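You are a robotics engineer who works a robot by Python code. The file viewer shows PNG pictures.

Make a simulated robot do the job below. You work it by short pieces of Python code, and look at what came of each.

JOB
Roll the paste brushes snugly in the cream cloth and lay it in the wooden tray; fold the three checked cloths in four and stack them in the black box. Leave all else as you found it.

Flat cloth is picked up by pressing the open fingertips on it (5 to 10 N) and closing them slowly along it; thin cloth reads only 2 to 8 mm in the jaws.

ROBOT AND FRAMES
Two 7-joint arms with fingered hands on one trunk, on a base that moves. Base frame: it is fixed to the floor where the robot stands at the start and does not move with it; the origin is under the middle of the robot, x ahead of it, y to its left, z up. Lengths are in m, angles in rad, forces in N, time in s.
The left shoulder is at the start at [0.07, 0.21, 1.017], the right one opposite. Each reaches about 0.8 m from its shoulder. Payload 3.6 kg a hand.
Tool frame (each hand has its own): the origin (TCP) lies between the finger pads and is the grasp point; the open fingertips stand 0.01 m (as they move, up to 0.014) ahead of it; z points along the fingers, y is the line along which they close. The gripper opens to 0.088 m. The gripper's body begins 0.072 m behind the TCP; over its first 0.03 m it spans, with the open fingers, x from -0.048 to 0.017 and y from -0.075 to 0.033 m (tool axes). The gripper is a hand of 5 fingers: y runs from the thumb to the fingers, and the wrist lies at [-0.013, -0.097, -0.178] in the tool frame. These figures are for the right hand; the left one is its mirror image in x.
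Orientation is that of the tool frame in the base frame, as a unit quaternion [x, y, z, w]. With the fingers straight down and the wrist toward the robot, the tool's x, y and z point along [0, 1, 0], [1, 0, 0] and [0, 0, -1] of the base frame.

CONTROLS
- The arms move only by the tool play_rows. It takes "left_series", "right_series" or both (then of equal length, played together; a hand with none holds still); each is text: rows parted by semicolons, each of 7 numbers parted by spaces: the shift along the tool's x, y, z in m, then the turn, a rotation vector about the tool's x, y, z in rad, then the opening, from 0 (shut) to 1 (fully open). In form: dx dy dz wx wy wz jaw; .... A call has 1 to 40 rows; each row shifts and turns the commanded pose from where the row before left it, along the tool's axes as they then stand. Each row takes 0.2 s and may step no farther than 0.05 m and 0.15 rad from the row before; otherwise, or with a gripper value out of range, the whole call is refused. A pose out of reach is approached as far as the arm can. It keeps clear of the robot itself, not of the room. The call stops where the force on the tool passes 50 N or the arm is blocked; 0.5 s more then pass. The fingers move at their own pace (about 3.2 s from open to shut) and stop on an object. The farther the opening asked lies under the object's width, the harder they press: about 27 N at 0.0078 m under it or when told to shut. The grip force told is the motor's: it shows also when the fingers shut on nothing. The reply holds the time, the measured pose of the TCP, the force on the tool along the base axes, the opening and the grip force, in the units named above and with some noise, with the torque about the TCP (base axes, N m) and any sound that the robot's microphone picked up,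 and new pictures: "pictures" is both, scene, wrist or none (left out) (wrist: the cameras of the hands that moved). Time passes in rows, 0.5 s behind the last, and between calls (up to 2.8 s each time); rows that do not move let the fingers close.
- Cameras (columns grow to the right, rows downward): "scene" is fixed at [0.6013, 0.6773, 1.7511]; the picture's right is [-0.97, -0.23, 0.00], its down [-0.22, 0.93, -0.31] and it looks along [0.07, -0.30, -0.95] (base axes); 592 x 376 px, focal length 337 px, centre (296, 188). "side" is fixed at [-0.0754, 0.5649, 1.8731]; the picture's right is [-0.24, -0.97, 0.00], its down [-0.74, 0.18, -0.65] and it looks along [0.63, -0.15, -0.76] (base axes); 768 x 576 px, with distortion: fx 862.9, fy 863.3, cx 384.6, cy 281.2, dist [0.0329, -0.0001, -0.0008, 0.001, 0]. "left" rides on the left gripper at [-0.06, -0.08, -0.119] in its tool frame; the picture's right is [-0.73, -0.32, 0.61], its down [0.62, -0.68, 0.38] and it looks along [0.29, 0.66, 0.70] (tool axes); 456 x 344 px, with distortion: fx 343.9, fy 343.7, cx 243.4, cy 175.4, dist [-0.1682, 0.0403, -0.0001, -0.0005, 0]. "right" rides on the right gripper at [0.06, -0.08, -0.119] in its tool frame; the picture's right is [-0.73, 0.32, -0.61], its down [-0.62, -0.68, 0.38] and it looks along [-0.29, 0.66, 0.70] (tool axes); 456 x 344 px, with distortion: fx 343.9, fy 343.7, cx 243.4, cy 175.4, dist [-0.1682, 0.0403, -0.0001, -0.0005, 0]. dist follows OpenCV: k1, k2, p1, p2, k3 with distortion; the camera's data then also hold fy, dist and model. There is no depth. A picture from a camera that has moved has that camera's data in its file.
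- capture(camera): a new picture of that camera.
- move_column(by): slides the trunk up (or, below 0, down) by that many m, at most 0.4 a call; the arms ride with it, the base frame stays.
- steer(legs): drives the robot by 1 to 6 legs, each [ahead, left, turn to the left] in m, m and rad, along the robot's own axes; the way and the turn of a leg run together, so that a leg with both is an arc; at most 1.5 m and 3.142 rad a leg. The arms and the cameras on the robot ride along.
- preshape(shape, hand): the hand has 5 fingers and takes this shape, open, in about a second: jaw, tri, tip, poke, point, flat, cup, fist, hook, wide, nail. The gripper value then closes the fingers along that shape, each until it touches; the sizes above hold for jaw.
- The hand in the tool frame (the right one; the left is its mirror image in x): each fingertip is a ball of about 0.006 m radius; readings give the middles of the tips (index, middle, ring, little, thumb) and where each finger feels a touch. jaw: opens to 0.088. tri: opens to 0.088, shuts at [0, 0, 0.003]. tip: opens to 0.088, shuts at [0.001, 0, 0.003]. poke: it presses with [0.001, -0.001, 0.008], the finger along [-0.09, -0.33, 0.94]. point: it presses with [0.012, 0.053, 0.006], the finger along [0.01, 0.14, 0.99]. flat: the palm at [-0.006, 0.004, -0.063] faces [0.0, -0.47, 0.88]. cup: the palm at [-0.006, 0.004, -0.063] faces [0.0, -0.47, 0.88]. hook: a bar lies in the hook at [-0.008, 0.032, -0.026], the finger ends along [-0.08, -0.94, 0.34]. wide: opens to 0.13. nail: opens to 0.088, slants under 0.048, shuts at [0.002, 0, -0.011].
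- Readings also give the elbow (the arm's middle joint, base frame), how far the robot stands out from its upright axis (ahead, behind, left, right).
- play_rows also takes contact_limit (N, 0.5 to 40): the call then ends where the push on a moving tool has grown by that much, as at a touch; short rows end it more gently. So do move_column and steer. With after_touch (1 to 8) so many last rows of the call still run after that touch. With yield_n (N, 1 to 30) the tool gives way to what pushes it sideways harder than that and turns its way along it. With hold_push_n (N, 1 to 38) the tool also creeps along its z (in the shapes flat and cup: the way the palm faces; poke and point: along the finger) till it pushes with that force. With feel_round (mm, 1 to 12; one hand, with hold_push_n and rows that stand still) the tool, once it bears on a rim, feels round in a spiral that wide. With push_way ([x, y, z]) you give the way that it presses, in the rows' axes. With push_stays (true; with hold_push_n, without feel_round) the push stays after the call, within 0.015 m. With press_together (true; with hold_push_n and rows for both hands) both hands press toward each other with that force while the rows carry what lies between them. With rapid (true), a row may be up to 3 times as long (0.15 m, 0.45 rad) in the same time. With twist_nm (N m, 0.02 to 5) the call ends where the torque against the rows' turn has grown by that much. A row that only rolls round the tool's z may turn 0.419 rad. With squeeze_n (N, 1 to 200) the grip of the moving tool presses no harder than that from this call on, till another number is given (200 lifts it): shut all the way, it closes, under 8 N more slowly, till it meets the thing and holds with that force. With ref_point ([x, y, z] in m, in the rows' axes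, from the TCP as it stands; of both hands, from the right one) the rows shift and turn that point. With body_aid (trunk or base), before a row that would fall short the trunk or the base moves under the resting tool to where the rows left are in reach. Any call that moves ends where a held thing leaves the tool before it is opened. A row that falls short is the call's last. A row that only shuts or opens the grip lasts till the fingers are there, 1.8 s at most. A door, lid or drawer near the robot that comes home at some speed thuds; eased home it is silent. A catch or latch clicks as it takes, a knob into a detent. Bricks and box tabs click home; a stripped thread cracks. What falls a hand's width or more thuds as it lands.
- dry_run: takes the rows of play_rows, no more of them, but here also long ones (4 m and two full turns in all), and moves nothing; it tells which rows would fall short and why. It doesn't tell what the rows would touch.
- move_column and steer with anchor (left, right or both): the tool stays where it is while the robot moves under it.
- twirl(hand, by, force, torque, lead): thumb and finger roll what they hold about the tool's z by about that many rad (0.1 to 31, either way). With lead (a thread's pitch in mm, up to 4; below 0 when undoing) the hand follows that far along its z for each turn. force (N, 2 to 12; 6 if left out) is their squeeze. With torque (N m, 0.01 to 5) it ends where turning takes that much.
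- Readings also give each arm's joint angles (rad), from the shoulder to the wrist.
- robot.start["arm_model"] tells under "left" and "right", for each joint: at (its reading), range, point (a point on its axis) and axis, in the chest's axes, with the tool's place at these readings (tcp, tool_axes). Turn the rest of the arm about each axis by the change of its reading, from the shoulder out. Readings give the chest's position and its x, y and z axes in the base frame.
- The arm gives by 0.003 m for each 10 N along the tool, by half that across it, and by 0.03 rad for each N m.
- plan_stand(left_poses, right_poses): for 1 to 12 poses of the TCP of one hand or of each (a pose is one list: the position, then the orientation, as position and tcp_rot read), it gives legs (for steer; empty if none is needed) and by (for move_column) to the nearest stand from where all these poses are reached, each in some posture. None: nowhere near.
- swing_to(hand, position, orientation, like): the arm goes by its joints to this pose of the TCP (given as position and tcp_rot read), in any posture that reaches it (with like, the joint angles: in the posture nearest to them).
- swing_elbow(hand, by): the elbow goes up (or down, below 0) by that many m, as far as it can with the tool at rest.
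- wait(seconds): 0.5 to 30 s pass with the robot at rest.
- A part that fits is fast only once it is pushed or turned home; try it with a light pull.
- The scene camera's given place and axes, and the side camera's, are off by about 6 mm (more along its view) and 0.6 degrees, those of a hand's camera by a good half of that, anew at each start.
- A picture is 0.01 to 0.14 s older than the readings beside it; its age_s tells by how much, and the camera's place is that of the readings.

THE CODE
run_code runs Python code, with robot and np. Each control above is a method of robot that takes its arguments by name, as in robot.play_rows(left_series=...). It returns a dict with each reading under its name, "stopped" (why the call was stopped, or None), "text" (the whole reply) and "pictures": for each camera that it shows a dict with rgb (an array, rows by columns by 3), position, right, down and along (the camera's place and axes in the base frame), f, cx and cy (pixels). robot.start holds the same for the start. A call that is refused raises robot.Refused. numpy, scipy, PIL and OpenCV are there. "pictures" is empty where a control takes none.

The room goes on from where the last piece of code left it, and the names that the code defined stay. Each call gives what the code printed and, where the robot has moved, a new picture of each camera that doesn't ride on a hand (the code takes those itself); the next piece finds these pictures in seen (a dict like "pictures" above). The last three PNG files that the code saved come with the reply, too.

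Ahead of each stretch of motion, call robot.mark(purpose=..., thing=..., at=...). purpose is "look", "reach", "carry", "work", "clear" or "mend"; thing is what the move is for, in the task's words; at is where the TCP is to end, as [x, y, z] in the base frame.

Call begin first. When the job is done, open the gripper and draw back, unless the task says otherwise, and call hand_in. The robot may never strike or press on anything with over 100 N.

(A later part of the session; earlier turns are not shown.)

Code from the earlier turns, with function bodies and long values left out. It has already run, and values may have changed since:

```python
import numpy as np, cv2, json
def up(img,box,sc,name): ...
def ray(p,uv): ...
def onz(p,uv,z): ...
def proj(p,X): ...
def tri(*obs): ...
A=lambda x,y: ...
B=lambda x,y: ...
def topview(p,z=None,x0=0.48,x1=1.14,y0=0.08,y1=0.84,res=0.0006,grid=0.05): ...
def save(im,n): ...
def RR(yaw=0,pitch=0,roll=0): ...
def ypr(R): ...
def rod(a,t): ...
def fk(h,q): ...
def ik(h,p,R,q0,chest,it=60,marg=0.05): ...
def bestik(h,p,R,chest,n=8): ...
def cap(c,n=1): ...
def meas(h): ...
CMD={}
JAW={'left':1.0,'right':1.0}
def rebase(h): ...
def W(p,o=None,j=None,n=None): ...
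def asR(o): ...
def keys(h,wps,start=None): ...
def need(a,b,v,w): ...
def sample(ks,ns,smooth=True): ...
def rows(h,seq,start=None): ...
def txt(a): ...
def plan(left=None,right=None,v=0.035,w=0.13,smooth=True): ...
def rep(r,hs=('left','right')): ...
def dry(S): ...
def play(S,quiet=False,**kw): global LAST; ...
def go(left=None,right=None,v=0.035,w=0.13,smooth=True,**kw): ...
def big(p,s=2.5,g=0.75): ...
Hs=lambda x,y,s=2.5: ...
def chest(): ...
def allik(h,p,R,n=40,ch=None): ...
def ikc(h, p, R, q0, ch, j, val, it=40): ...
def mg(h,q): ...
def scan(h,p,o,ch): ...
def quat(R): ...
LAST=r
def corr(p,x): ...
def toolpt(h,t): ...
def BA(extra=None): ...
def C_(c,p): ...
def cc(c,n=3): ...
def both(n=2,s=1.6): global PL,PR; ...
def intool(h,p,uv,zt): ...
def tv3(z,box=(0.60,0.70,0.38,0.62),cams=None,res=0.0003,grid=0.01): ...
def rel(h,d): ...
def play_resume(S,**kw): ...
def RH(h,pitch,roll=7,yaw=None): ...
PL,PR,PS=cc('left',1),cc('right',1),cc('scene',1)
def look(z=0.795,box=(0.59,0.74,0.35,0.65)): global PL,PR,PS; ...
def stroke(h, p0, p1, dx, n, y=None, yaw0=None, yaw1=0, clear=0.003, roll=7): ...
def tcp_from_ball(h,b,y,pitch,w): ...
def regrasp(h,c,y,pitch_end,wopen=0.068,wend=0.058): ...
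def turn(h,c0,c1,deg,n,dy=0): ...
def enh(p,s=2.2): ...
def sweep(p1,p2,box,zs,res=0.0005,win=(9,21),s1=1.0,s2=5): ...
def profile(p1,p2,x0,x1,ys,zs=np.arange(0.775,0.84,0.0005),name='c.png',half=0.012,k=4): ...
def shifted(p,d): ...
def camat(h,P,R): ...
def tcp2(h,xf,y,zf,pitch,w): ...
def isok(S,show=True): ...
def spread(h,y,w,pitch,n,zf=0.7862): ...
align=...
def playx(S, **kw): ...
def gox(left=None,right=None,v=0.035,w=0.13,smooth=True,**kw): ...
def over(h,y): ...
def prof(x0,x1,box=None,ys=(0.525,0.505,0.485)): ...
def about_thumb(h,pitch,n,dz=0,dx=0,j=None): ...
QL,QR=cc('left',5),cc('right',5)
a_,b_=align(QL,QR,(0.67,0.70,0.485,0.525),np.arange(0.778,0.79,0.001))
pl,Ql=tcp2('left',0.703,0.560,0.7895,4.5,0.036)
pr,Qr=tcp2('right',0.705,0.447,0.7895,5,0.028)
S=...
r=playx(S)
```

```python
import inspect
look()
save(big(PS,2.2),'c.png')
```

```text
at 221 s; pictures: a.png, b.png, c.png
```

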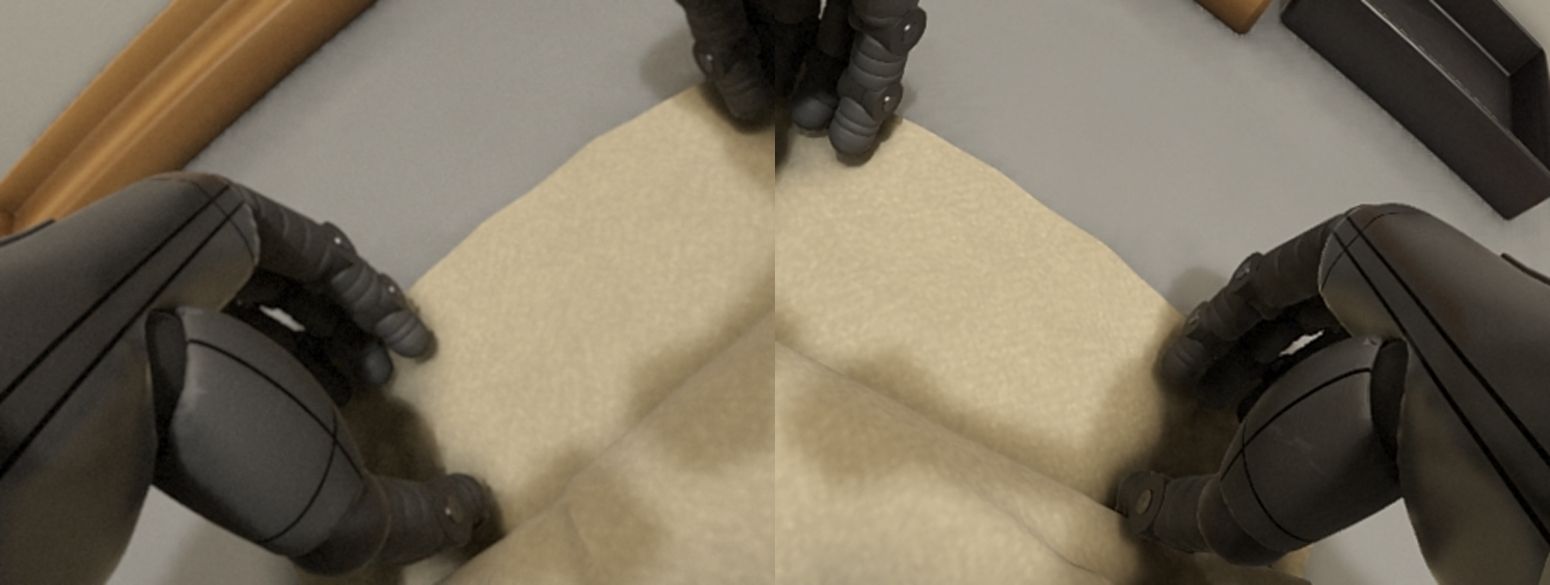

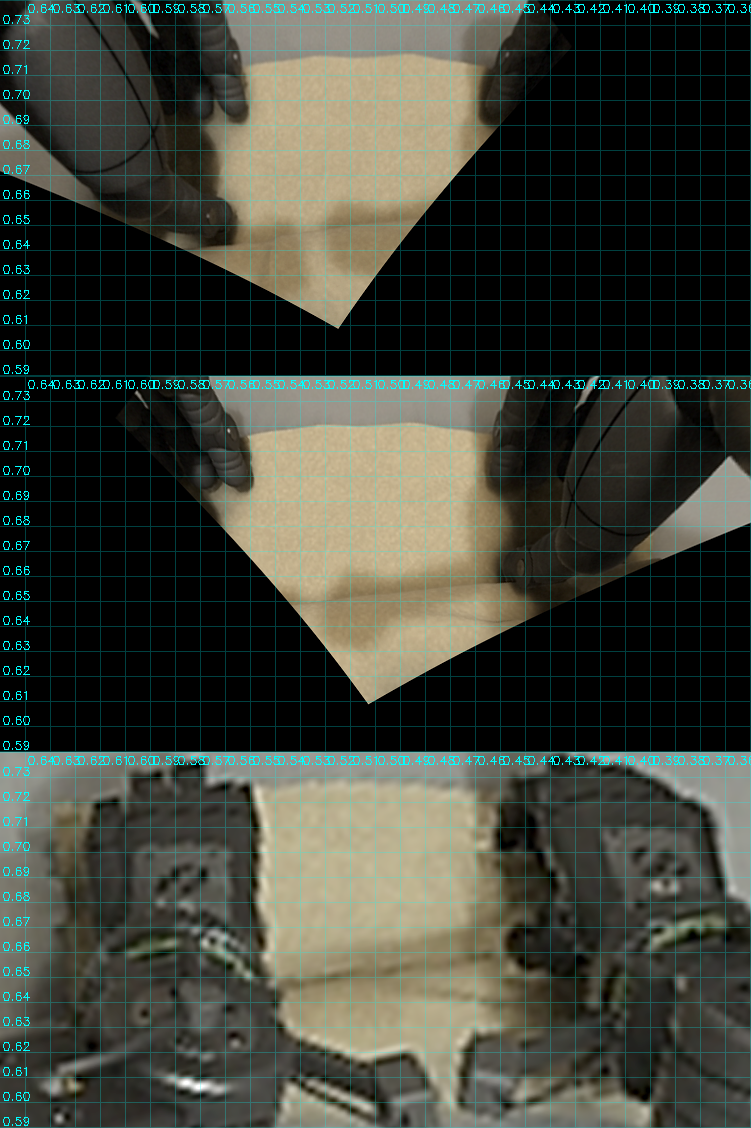

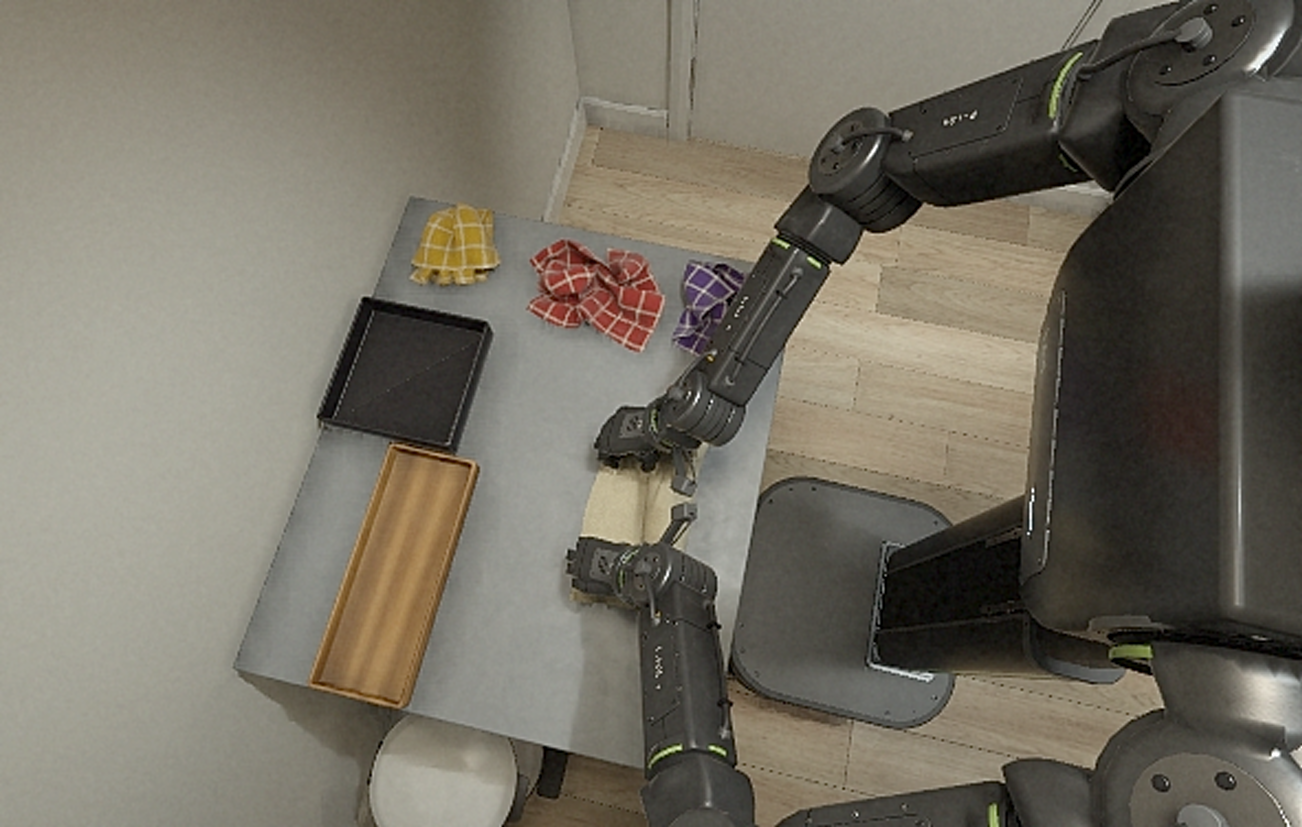

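```python
def sp(h,xf,y,w,pitch,n,zf=0.7857):
    p,Q=tcp2(h,xf,y,zf,pitch,w);return W(p,Q,w/0.088,n)
robot.mark(purpose='work',thing='cream cloth roll',at=[0.667,0.566,0.793])
L=[sp('left',0.703,0.566,0.036,4.4,2),sp('left',0.703,0.566,0.036,4.4,1),sp('left',0.703,0.566,0.060,4.0,8)]
Rr=[sp('right',0.705,0.442,0.028,5,2),sp('right',0.705,0.442,0.028,5,1),sp('right',0.705,0.442,0.060,4.0,8)]
S=plan(L,Rr,smooth=False)
print(isok(S))
r=playx(S)
look()
```

```text
True
t 223.9 stopped None {'chest position': [0.2533, 0.4757, 1.372]}
  left [0.6673 0.5658 0.7939] ypr [ 0.1  3.7 -6.9] err mm [ 0.4 -0.2  1.6] F [1.0, -0.6, 3.9] w 0.0603 g 0.0 q [ 0.71  0.53 -1.77  1.48  0.01 -0.85  1.82] el [0.5, 0.815, 1.157] {'left_touch': [None, None, None, None, [-0.0044, -0.0433, 0.0037]], "left joints allow a turn about the tool's z of": [2.269, -2.269]}
  right [0.6696 0.442  0.7935] ypr [0.  4.  7.1] err mm [0.7 0.  1.2] F [1.8, 1.2, 2.0] w 0.0556 g 0.1 q [ 0.57  0.38 -1.55  1.39  0.   -0.91  1.62] el [0.48, 0.177, 1.124] {'right_touch': [None, [-0.0118, 0.0373, 0.0096], None, None, None], "right joints allow a turn about the tool's z of": [1.745, -2.094]}
at 224 s; pictures: scene, side, a.png, b.png
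```

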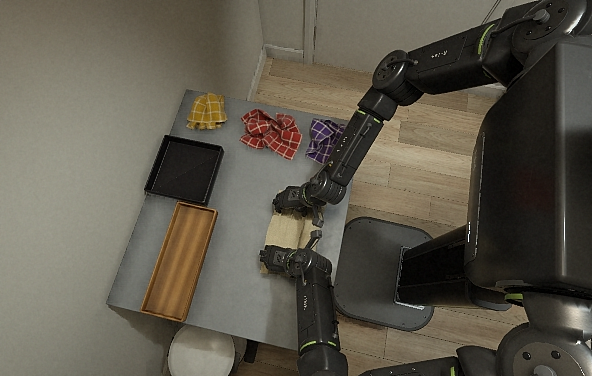

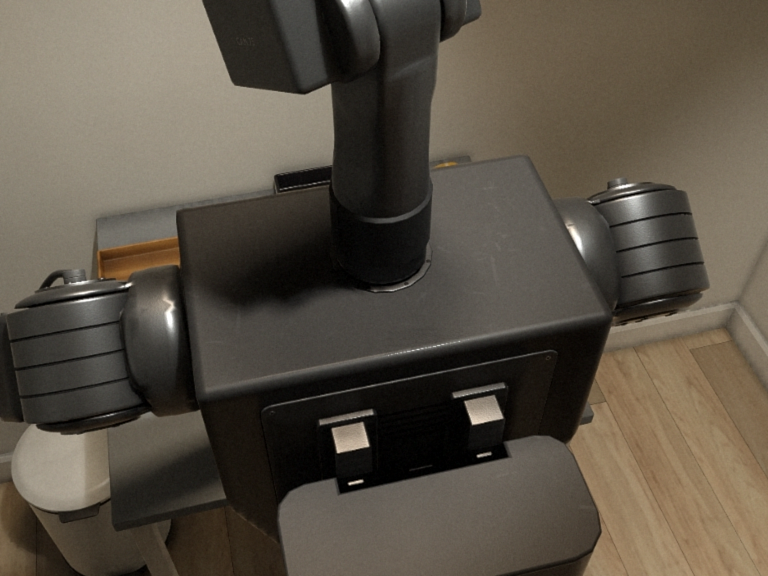

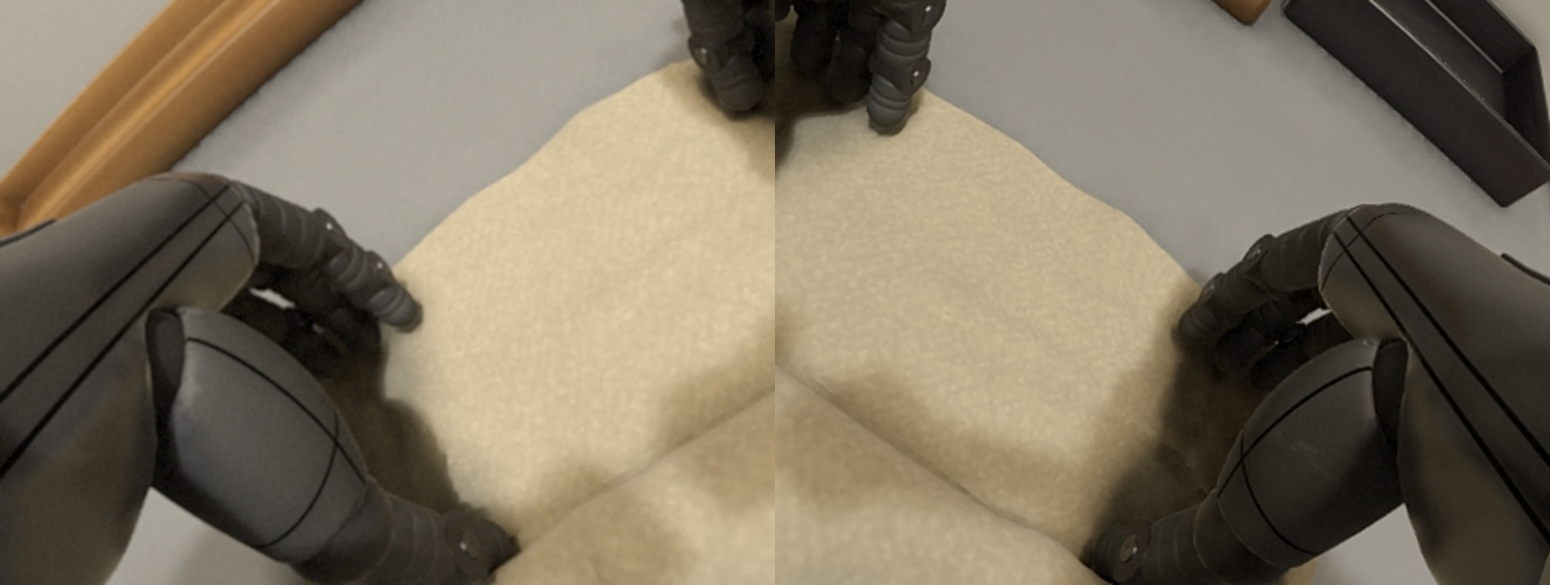

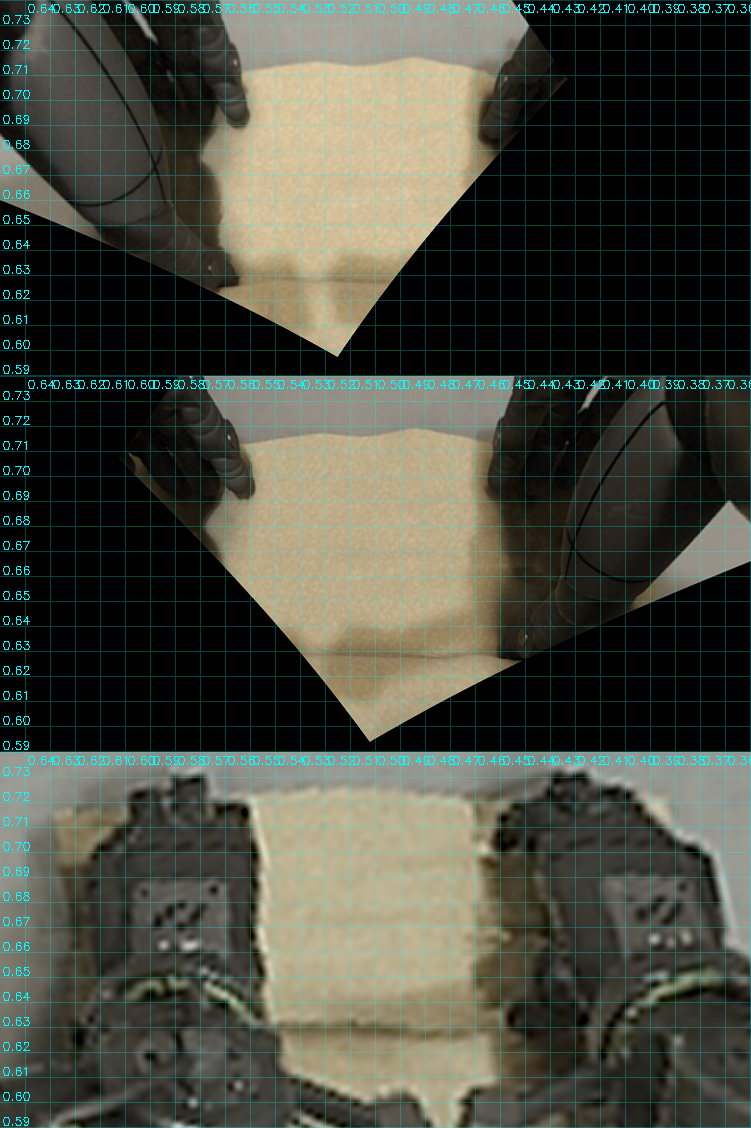

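```python
PS=cc('scene',6)
save(np.vstack([topview(PS,0.797,0.54,0.75,0.33,0.68,0.0004,0.01),topview(PS,0.797,0.54,0.75,0.33,0.68,0.0004,0)]),'a.png')
print(LAST['left_fingertips'],LAST['right_fingertips'])
```

```text
[[-0.005, 0.0363, 0.0024], [0.0087, 0.0377, 0.0035], [0.023, 0.037, 0.0007], [0.0348, 0.0339, -0.0099], [-0.0008, -0.0358, 0.0024]] [[0.0051, 0.0312, 0.0027], [-0.0087, 0.0377, 0.0025], [-0.0235, 0.032, -0.0002], [-0.0352, 0.0333, -0.0096], [0.0002, -0.0321, 0.0037]]
at 224 s; pictures: a.png
```

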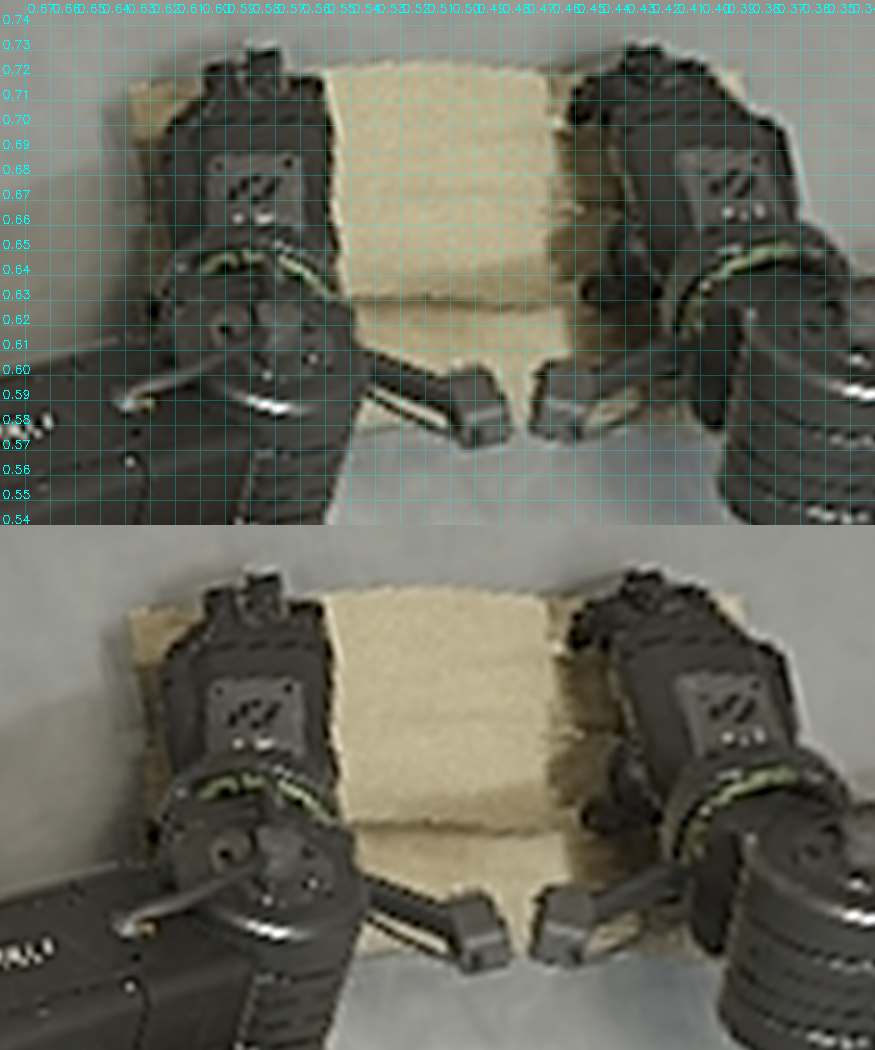

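```python
robot.mark(purpose='reach',thing='cream cloth roll',at=[0.604,0.567,0.795])
def over(h,y):
    P=CMD[h][0]
    return [W(P+[0.001,0,0.006],None,None,1),W((0.676,y,0.816),RH(h,2,7,0),0.060/0.088,2),W((0.655,y,0.834),RH(h,0,7,0),0.068/0.088,2),
            W((0.610,y,0.828),RH(h,-3,7,0),0.074/0.088,3),W((0.603,y,0.7952),RH(h,-3,7,0),0.074/0.088,4)]
S=plan(over('left',0.567),over('right',0.441))
print(isok(S))
r=playx(S)
look(0.797,(0.55,0.74,0.35,0.65))
```

```text
True
t 225.3 stopped stopped in row 2 (left hand): the held thing left the tool; the commanded pose is now the measured one {'chest position': [0.2538, 0.4755, 1.3715], 'stopped in row 2 (left hand)': 'the held thing left the tool; the commanded pose is now the measured one'}
  left [0.6696 0.5659 0.8033] ypr [ 0.   3.4 -6.8] err mm [66.6 -1.1  8.1] F [-0.3, -0.1, 0.0] w 0.0615 g 0.1 q [ 0.74  0.55 -1.79  1.52  0.02 -0.87  1.82] el [0.505, 0.819, 1.162] {"left joints allow a turn about the tool's z of": [2.443, -2.443]}
  right [0.6717 0.4421 0.8028] ypr [-0.   3.5  7.1] err mm [68.7  1.1  7.6] F [1.3, 1.0, -1.3] w 0.0609 g 0.0 q [ 0.58  0.39 -1.55  1.43  0.   -0.93  1.62] el [0.481, 0.173, 1.126] {"right joints allow a turn about the tool's z of": [0.698, -2.269]}
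t 228.1 stopped None {'chest position': [0.2532, 0.4756, 1.3716]}
  left [0.6028 0.5669 0.7954] ypr [-0.1 -3.1 -7.1] err mm [-0.2 -0.1  0.2] F [0.5, 0.3, 0.0] w 0.0752 g 0.1 q [ 0.57  0.59 -1.81  1.65 -0.33 -1.02  2.  ] el [0.464, 0.833, 1.141] {"left joints allow a turn about the tool's z of": [5.76, -0.698]}
  right [0.6023 0.4406 0.7955] ypr [ 0.  -2.6  7.1] err mm [-0.7 -0.4  0.3] F [0.9, 0.5, 0.0] w 0.0745 g 0.1 q [ 0.43  0.45 -1.59  1.57 -0.33 -1.04  1.8 ] el [0.438, 0.157, 1.108] {"right joints allow a turn about the tool's z of": [1.047, -5.934]}
at 228 s; pictures: scene, side, a.png, b.png
```

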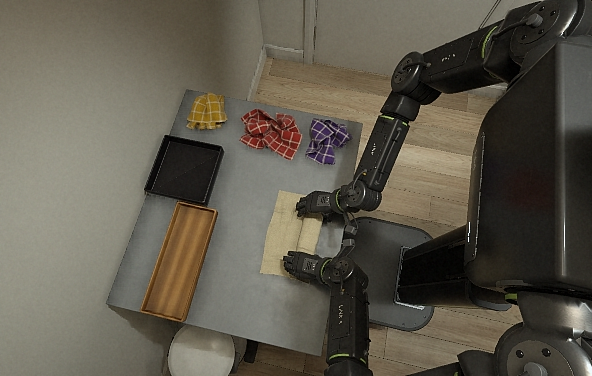

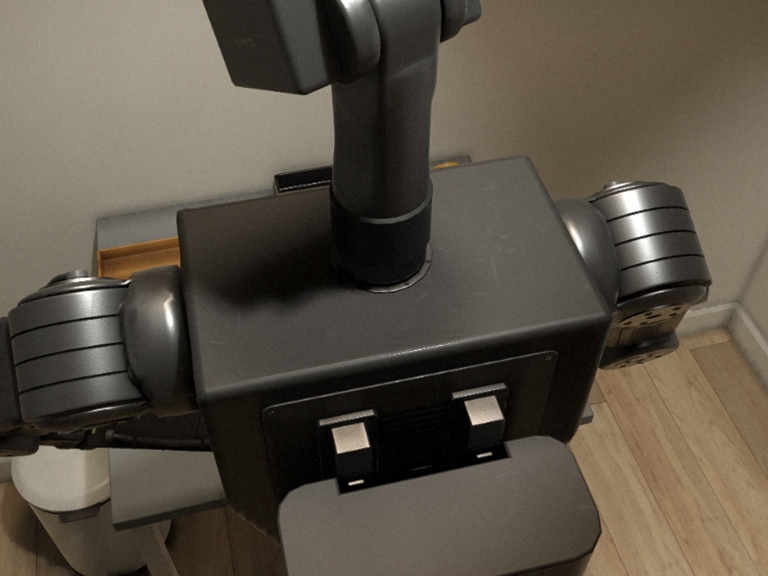

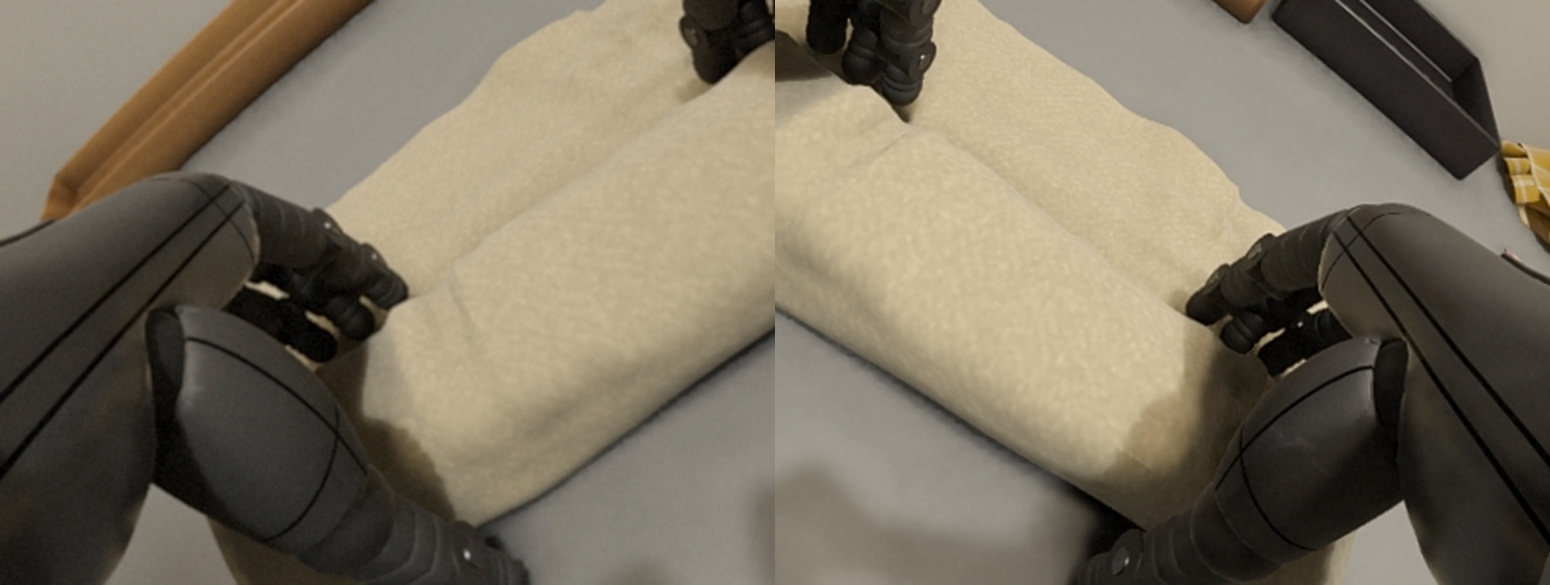

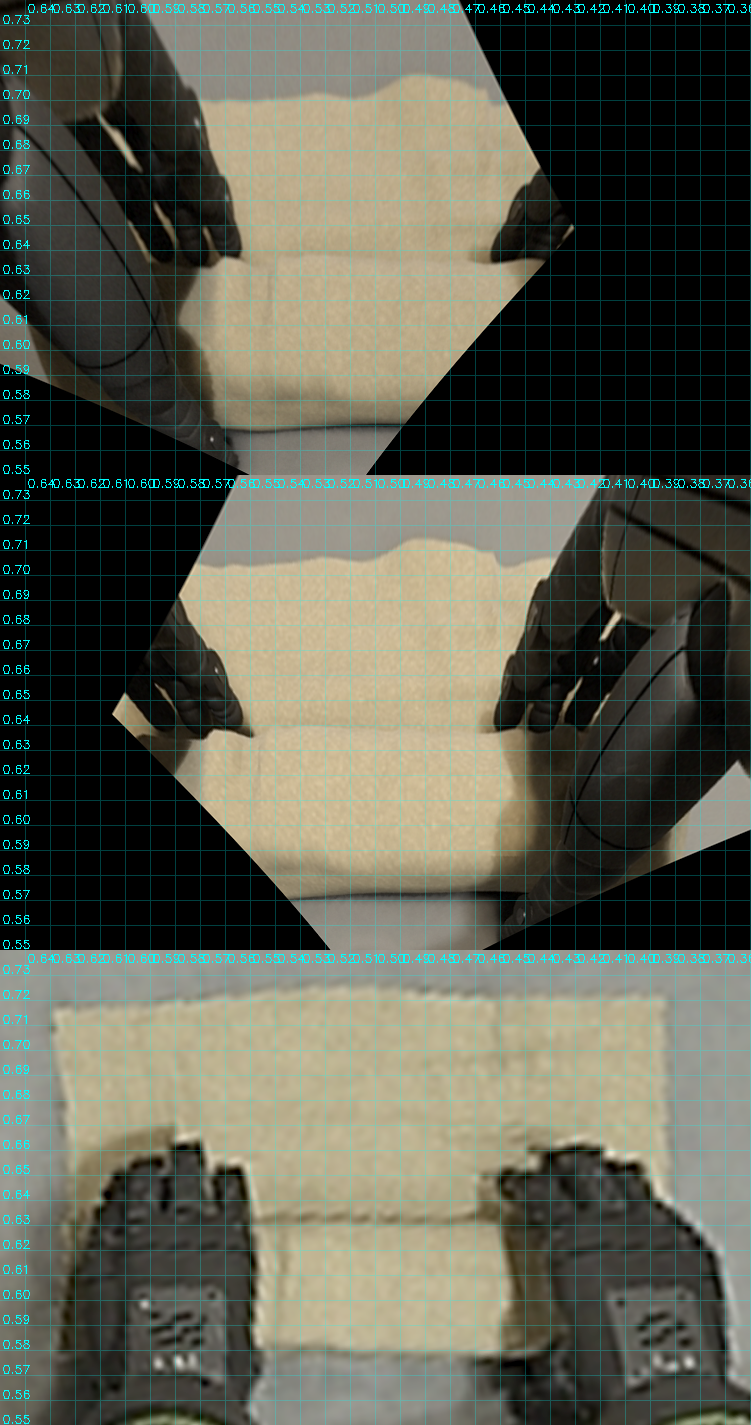

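```python
robot.mark(purpose='work',thing='cream cloth roll',at=[0.603,0.567,0.795])
S=plan([W(None,None,0.30,8)],[W(None,None,0.30,8)],smooth=False)
S={h:[(p,R,0.25) for p,R,j in s] for h,s in S.items()}
r=playx(S,squeeze_n=10)
look(0.797,(0.55,0.74,0.35,0.65))
```

```text
t 230.8 stopped None {'chest position': [0.2532, 0.4756, 1.3716]}
  left [0.6028 0.5672 0.7953] ypr [-0.1 -3.  -7.1] err mm [-0.2  0.2  0.1] F [-0.1, 0.0, 0.2] w 0.0389 g 10.2 q [ 0.58  0.6  -1.81  1.65 -0.33 -1.02  2.  ] el [0.464, 0.833, 1.142] {'left_mean force': [0.13, -0.06, 0.15], 'left_touch': [[-0.0054, 0.0188, 0.0036], [0.0097, 0.0193, 0.0028], None, None, [-0.0009, -0.027, 0.0013]], "left joints allow a turn about the tool's z of": [5.76, -0.698]}
  right [0.6026 0.4407 0.7955] ypr [-0.  -2.7  7.1] err mm [-0.4 -0.3  0.3] F [1.3, 0.5, 0.0] w 0.0367 g 10.0 q [ 0.43  0.45 -1.59  1.57 -0.33 -1.04  1.8 ] el [0.438, 0.157, 1.108] {'right_mean force': [1.18, 0.75, 0.02], 'right_touch': [[0.0056, 0.0172, 0.0037], [-0.0087, 0.0173, 0.0032], [-0.0239, 0.0157, 0.0016], None, [-0.0002, -0.0294, 0.0023]], "right joints allow a turn about the tool's z of": [1.047, -5.934]}
at 231 s; pictures: scene, side, a.png, b.png
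```

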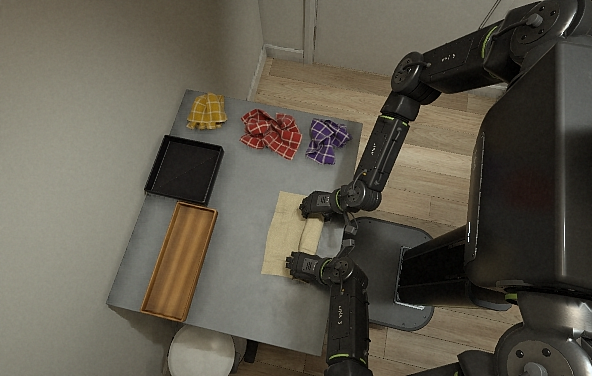

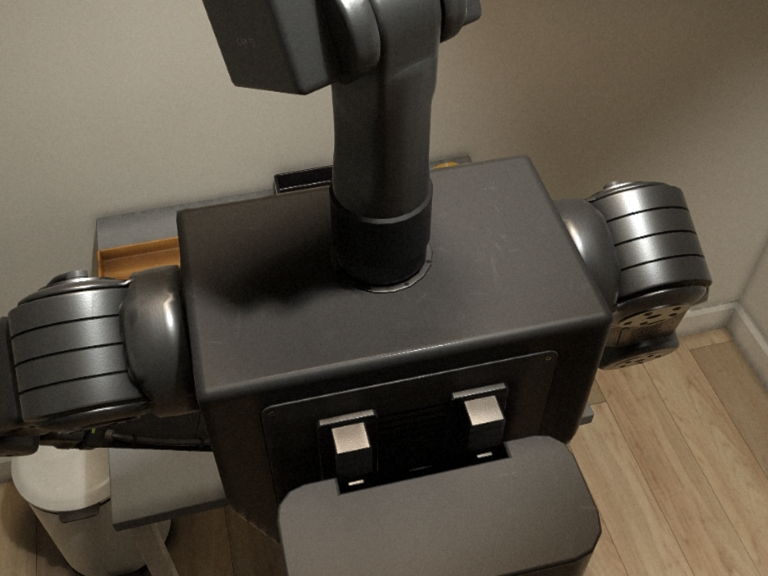

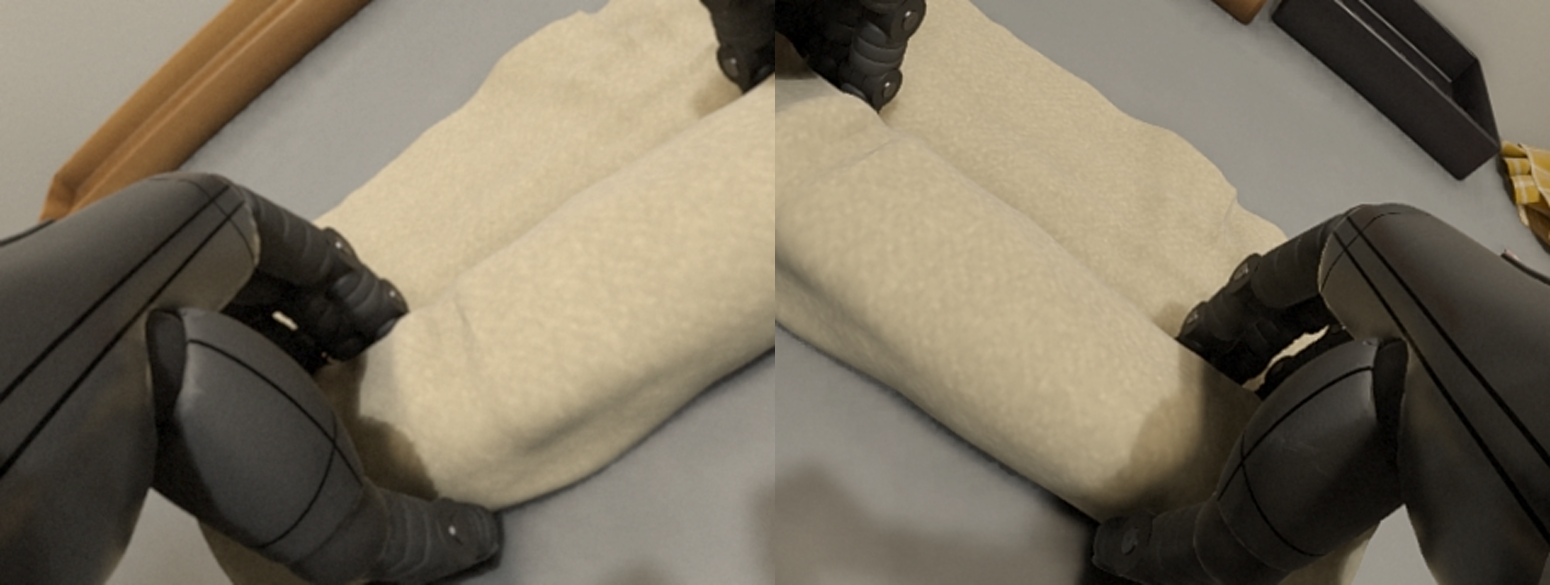

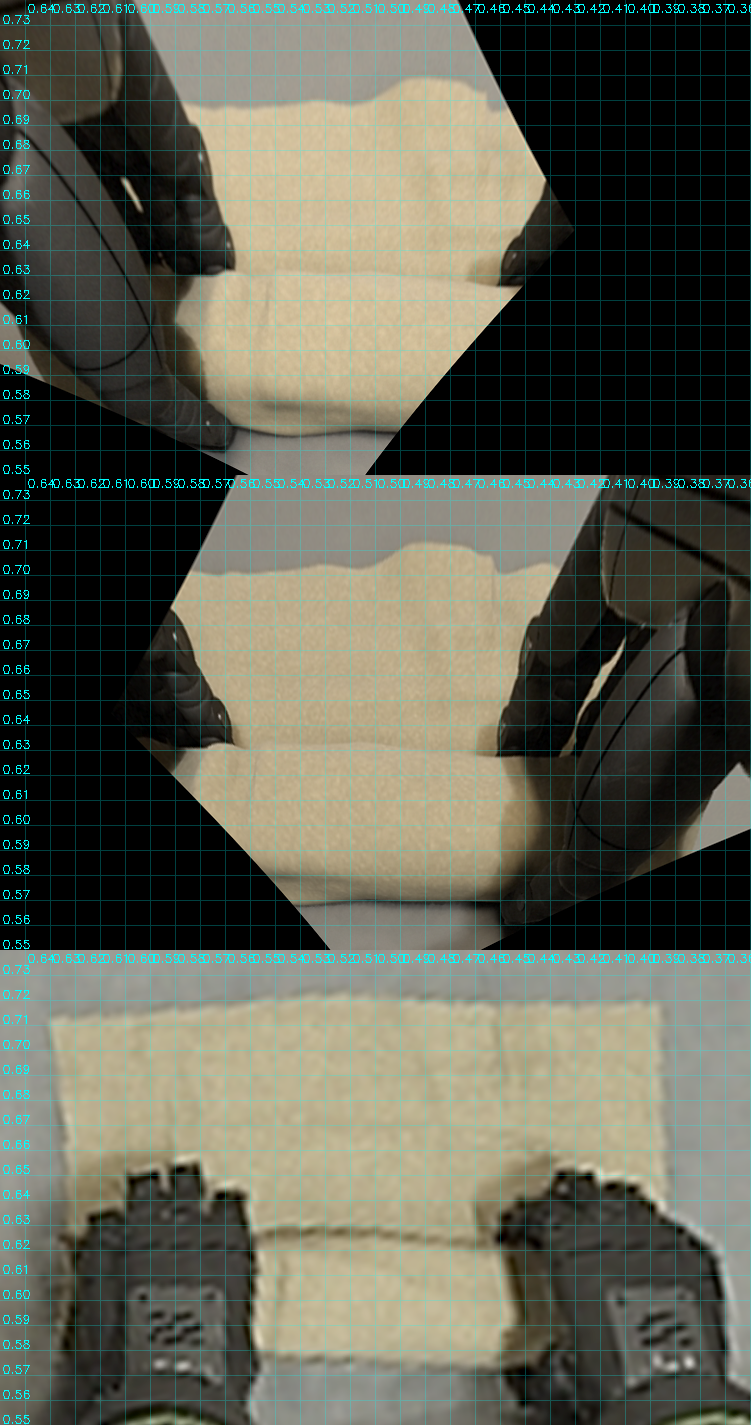

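```python
robot.mark(purpose='work',thing='cream cloth roll',at=[0.615,0.567,0.812])
for h in ('left','right'):JAW[h]=0.25
S=plan(stroke('left',-3,58,0.004,10,yaw0=0,yaw1=0),stroke('right',-3,58,0.004,10,yaw0=0,yaw1=0))
ok=isok(S);print(ok,S['left'][-1][0],S['right'][-1][0])
if ok:
    r=play(S)
    look(0.81,(0.55,0.74,0.35,0.65))
```

```text
True [0.6234 0.567  0.8139] [0.6215 0.441  0.8109]
t 233.5 stopped None {'chest position': [0.2547, 0.4756, 1.3722]}
  left [0.6233 0.5679 0.814 ] ypr [-0.3 57.8 -7.2] err mm [-0.1  0.9  0.1] F [-2.8, -1.3, -0.2] w 0.038 g 9.9 q [ 0.89  0.32 -1.76  0.98  1.55 -1.1   0.75] el [0.552, 0.753, 1.179] {'left_touch': [[-0.0058, 0.02, 0.0041], [0.0087, 0.02, 0.0027], None, None, [0.0005, -0.026, 0.0022]], "left joints allow a turn about the tool's z of": [0.873, -0.698]}
  right [0.6225 0.4411 0.8115] ypr [ 0.2 58.1  6.9] err mm [1.  0.1 0.6] F [2.2, 4.2, 2.0] w 0.0361 g 9.5 q [ 0.74  0.14 -1.42  0.83  1.25 -1.25  0.75] el [0.531, 0.248, 1.148] {'right_touch': [[0.0058, 0.016, 0.0043], [-0.0085, 0.0159, 0.0036], [-0.0239, 0.0158, 0.0008], None, [-0.0003, -0.0302, 0.0023]], "right joints allow a turn about the tool's z of": [0.524, -0.873]}
at 234 s; pictures: scene, side, a.png, b.png
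```

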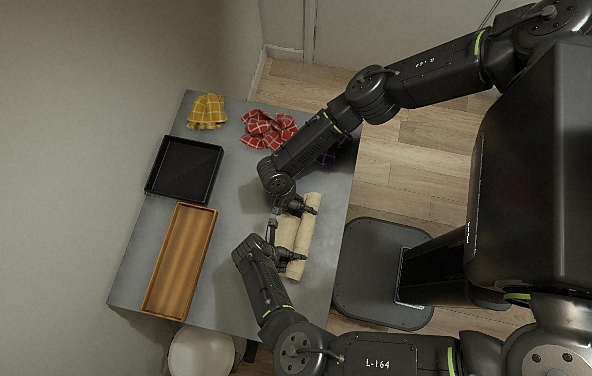

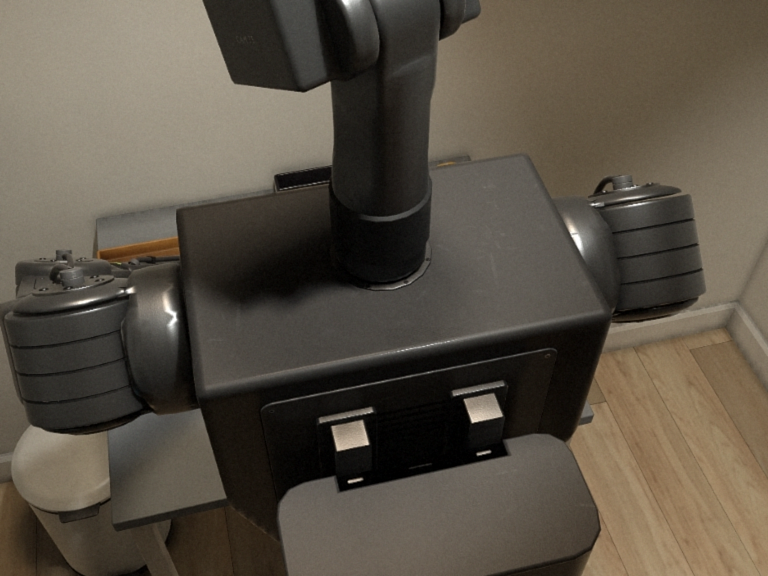

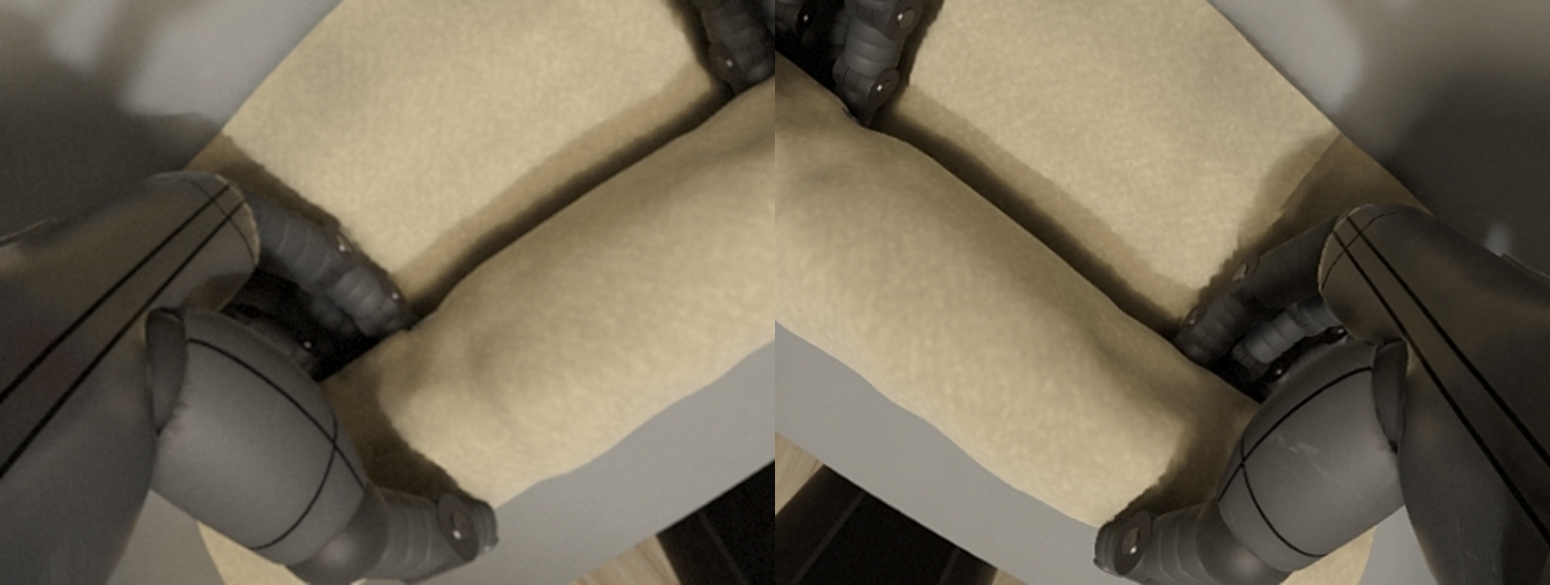

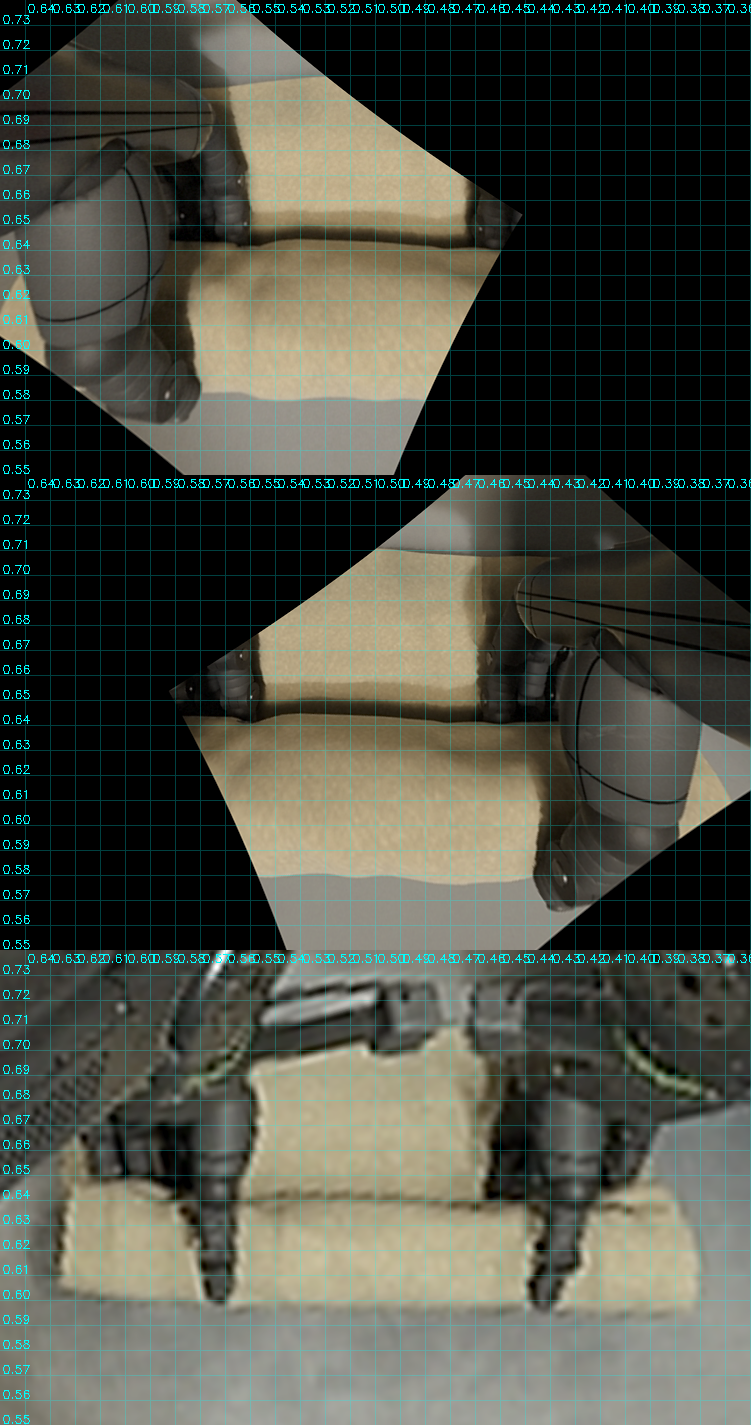

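```python
robot.mark(purpose='work',thing='cream cloth roll',at=[0.619,0.445,0.817])
wp=regrasp('right',(0.619,0.8175),0.443,-25,0.070,0.056)
S=plan(right=wp)
ok=isok(S);print(ok,len(S['right']))
if ok:
    r=playx(S)
    look(0.815,(0.55,0.74,0.35,0.65))
```

```text
True 15
t 237.6 stopped None {'chest position': [0.2539, 0.4754, 1.3713]}
  right [0.619  0.4429 0.8177] ypr [  0.  -25.1   7.1] err mm [ 0.  -0.1  0.2] F [0.4, -1.3, 0.5] w 0.0554 g 0.0 q [ 0.38  0.41 -1.69  1.49 -0.83 -1.19  2.08] el [0.425, 0.167, 1.099] {"right joints allow a turn about the tool's z of": [1.396, -4.887]}
at 238 s; pictures: scene, side, a.png, b.png
```

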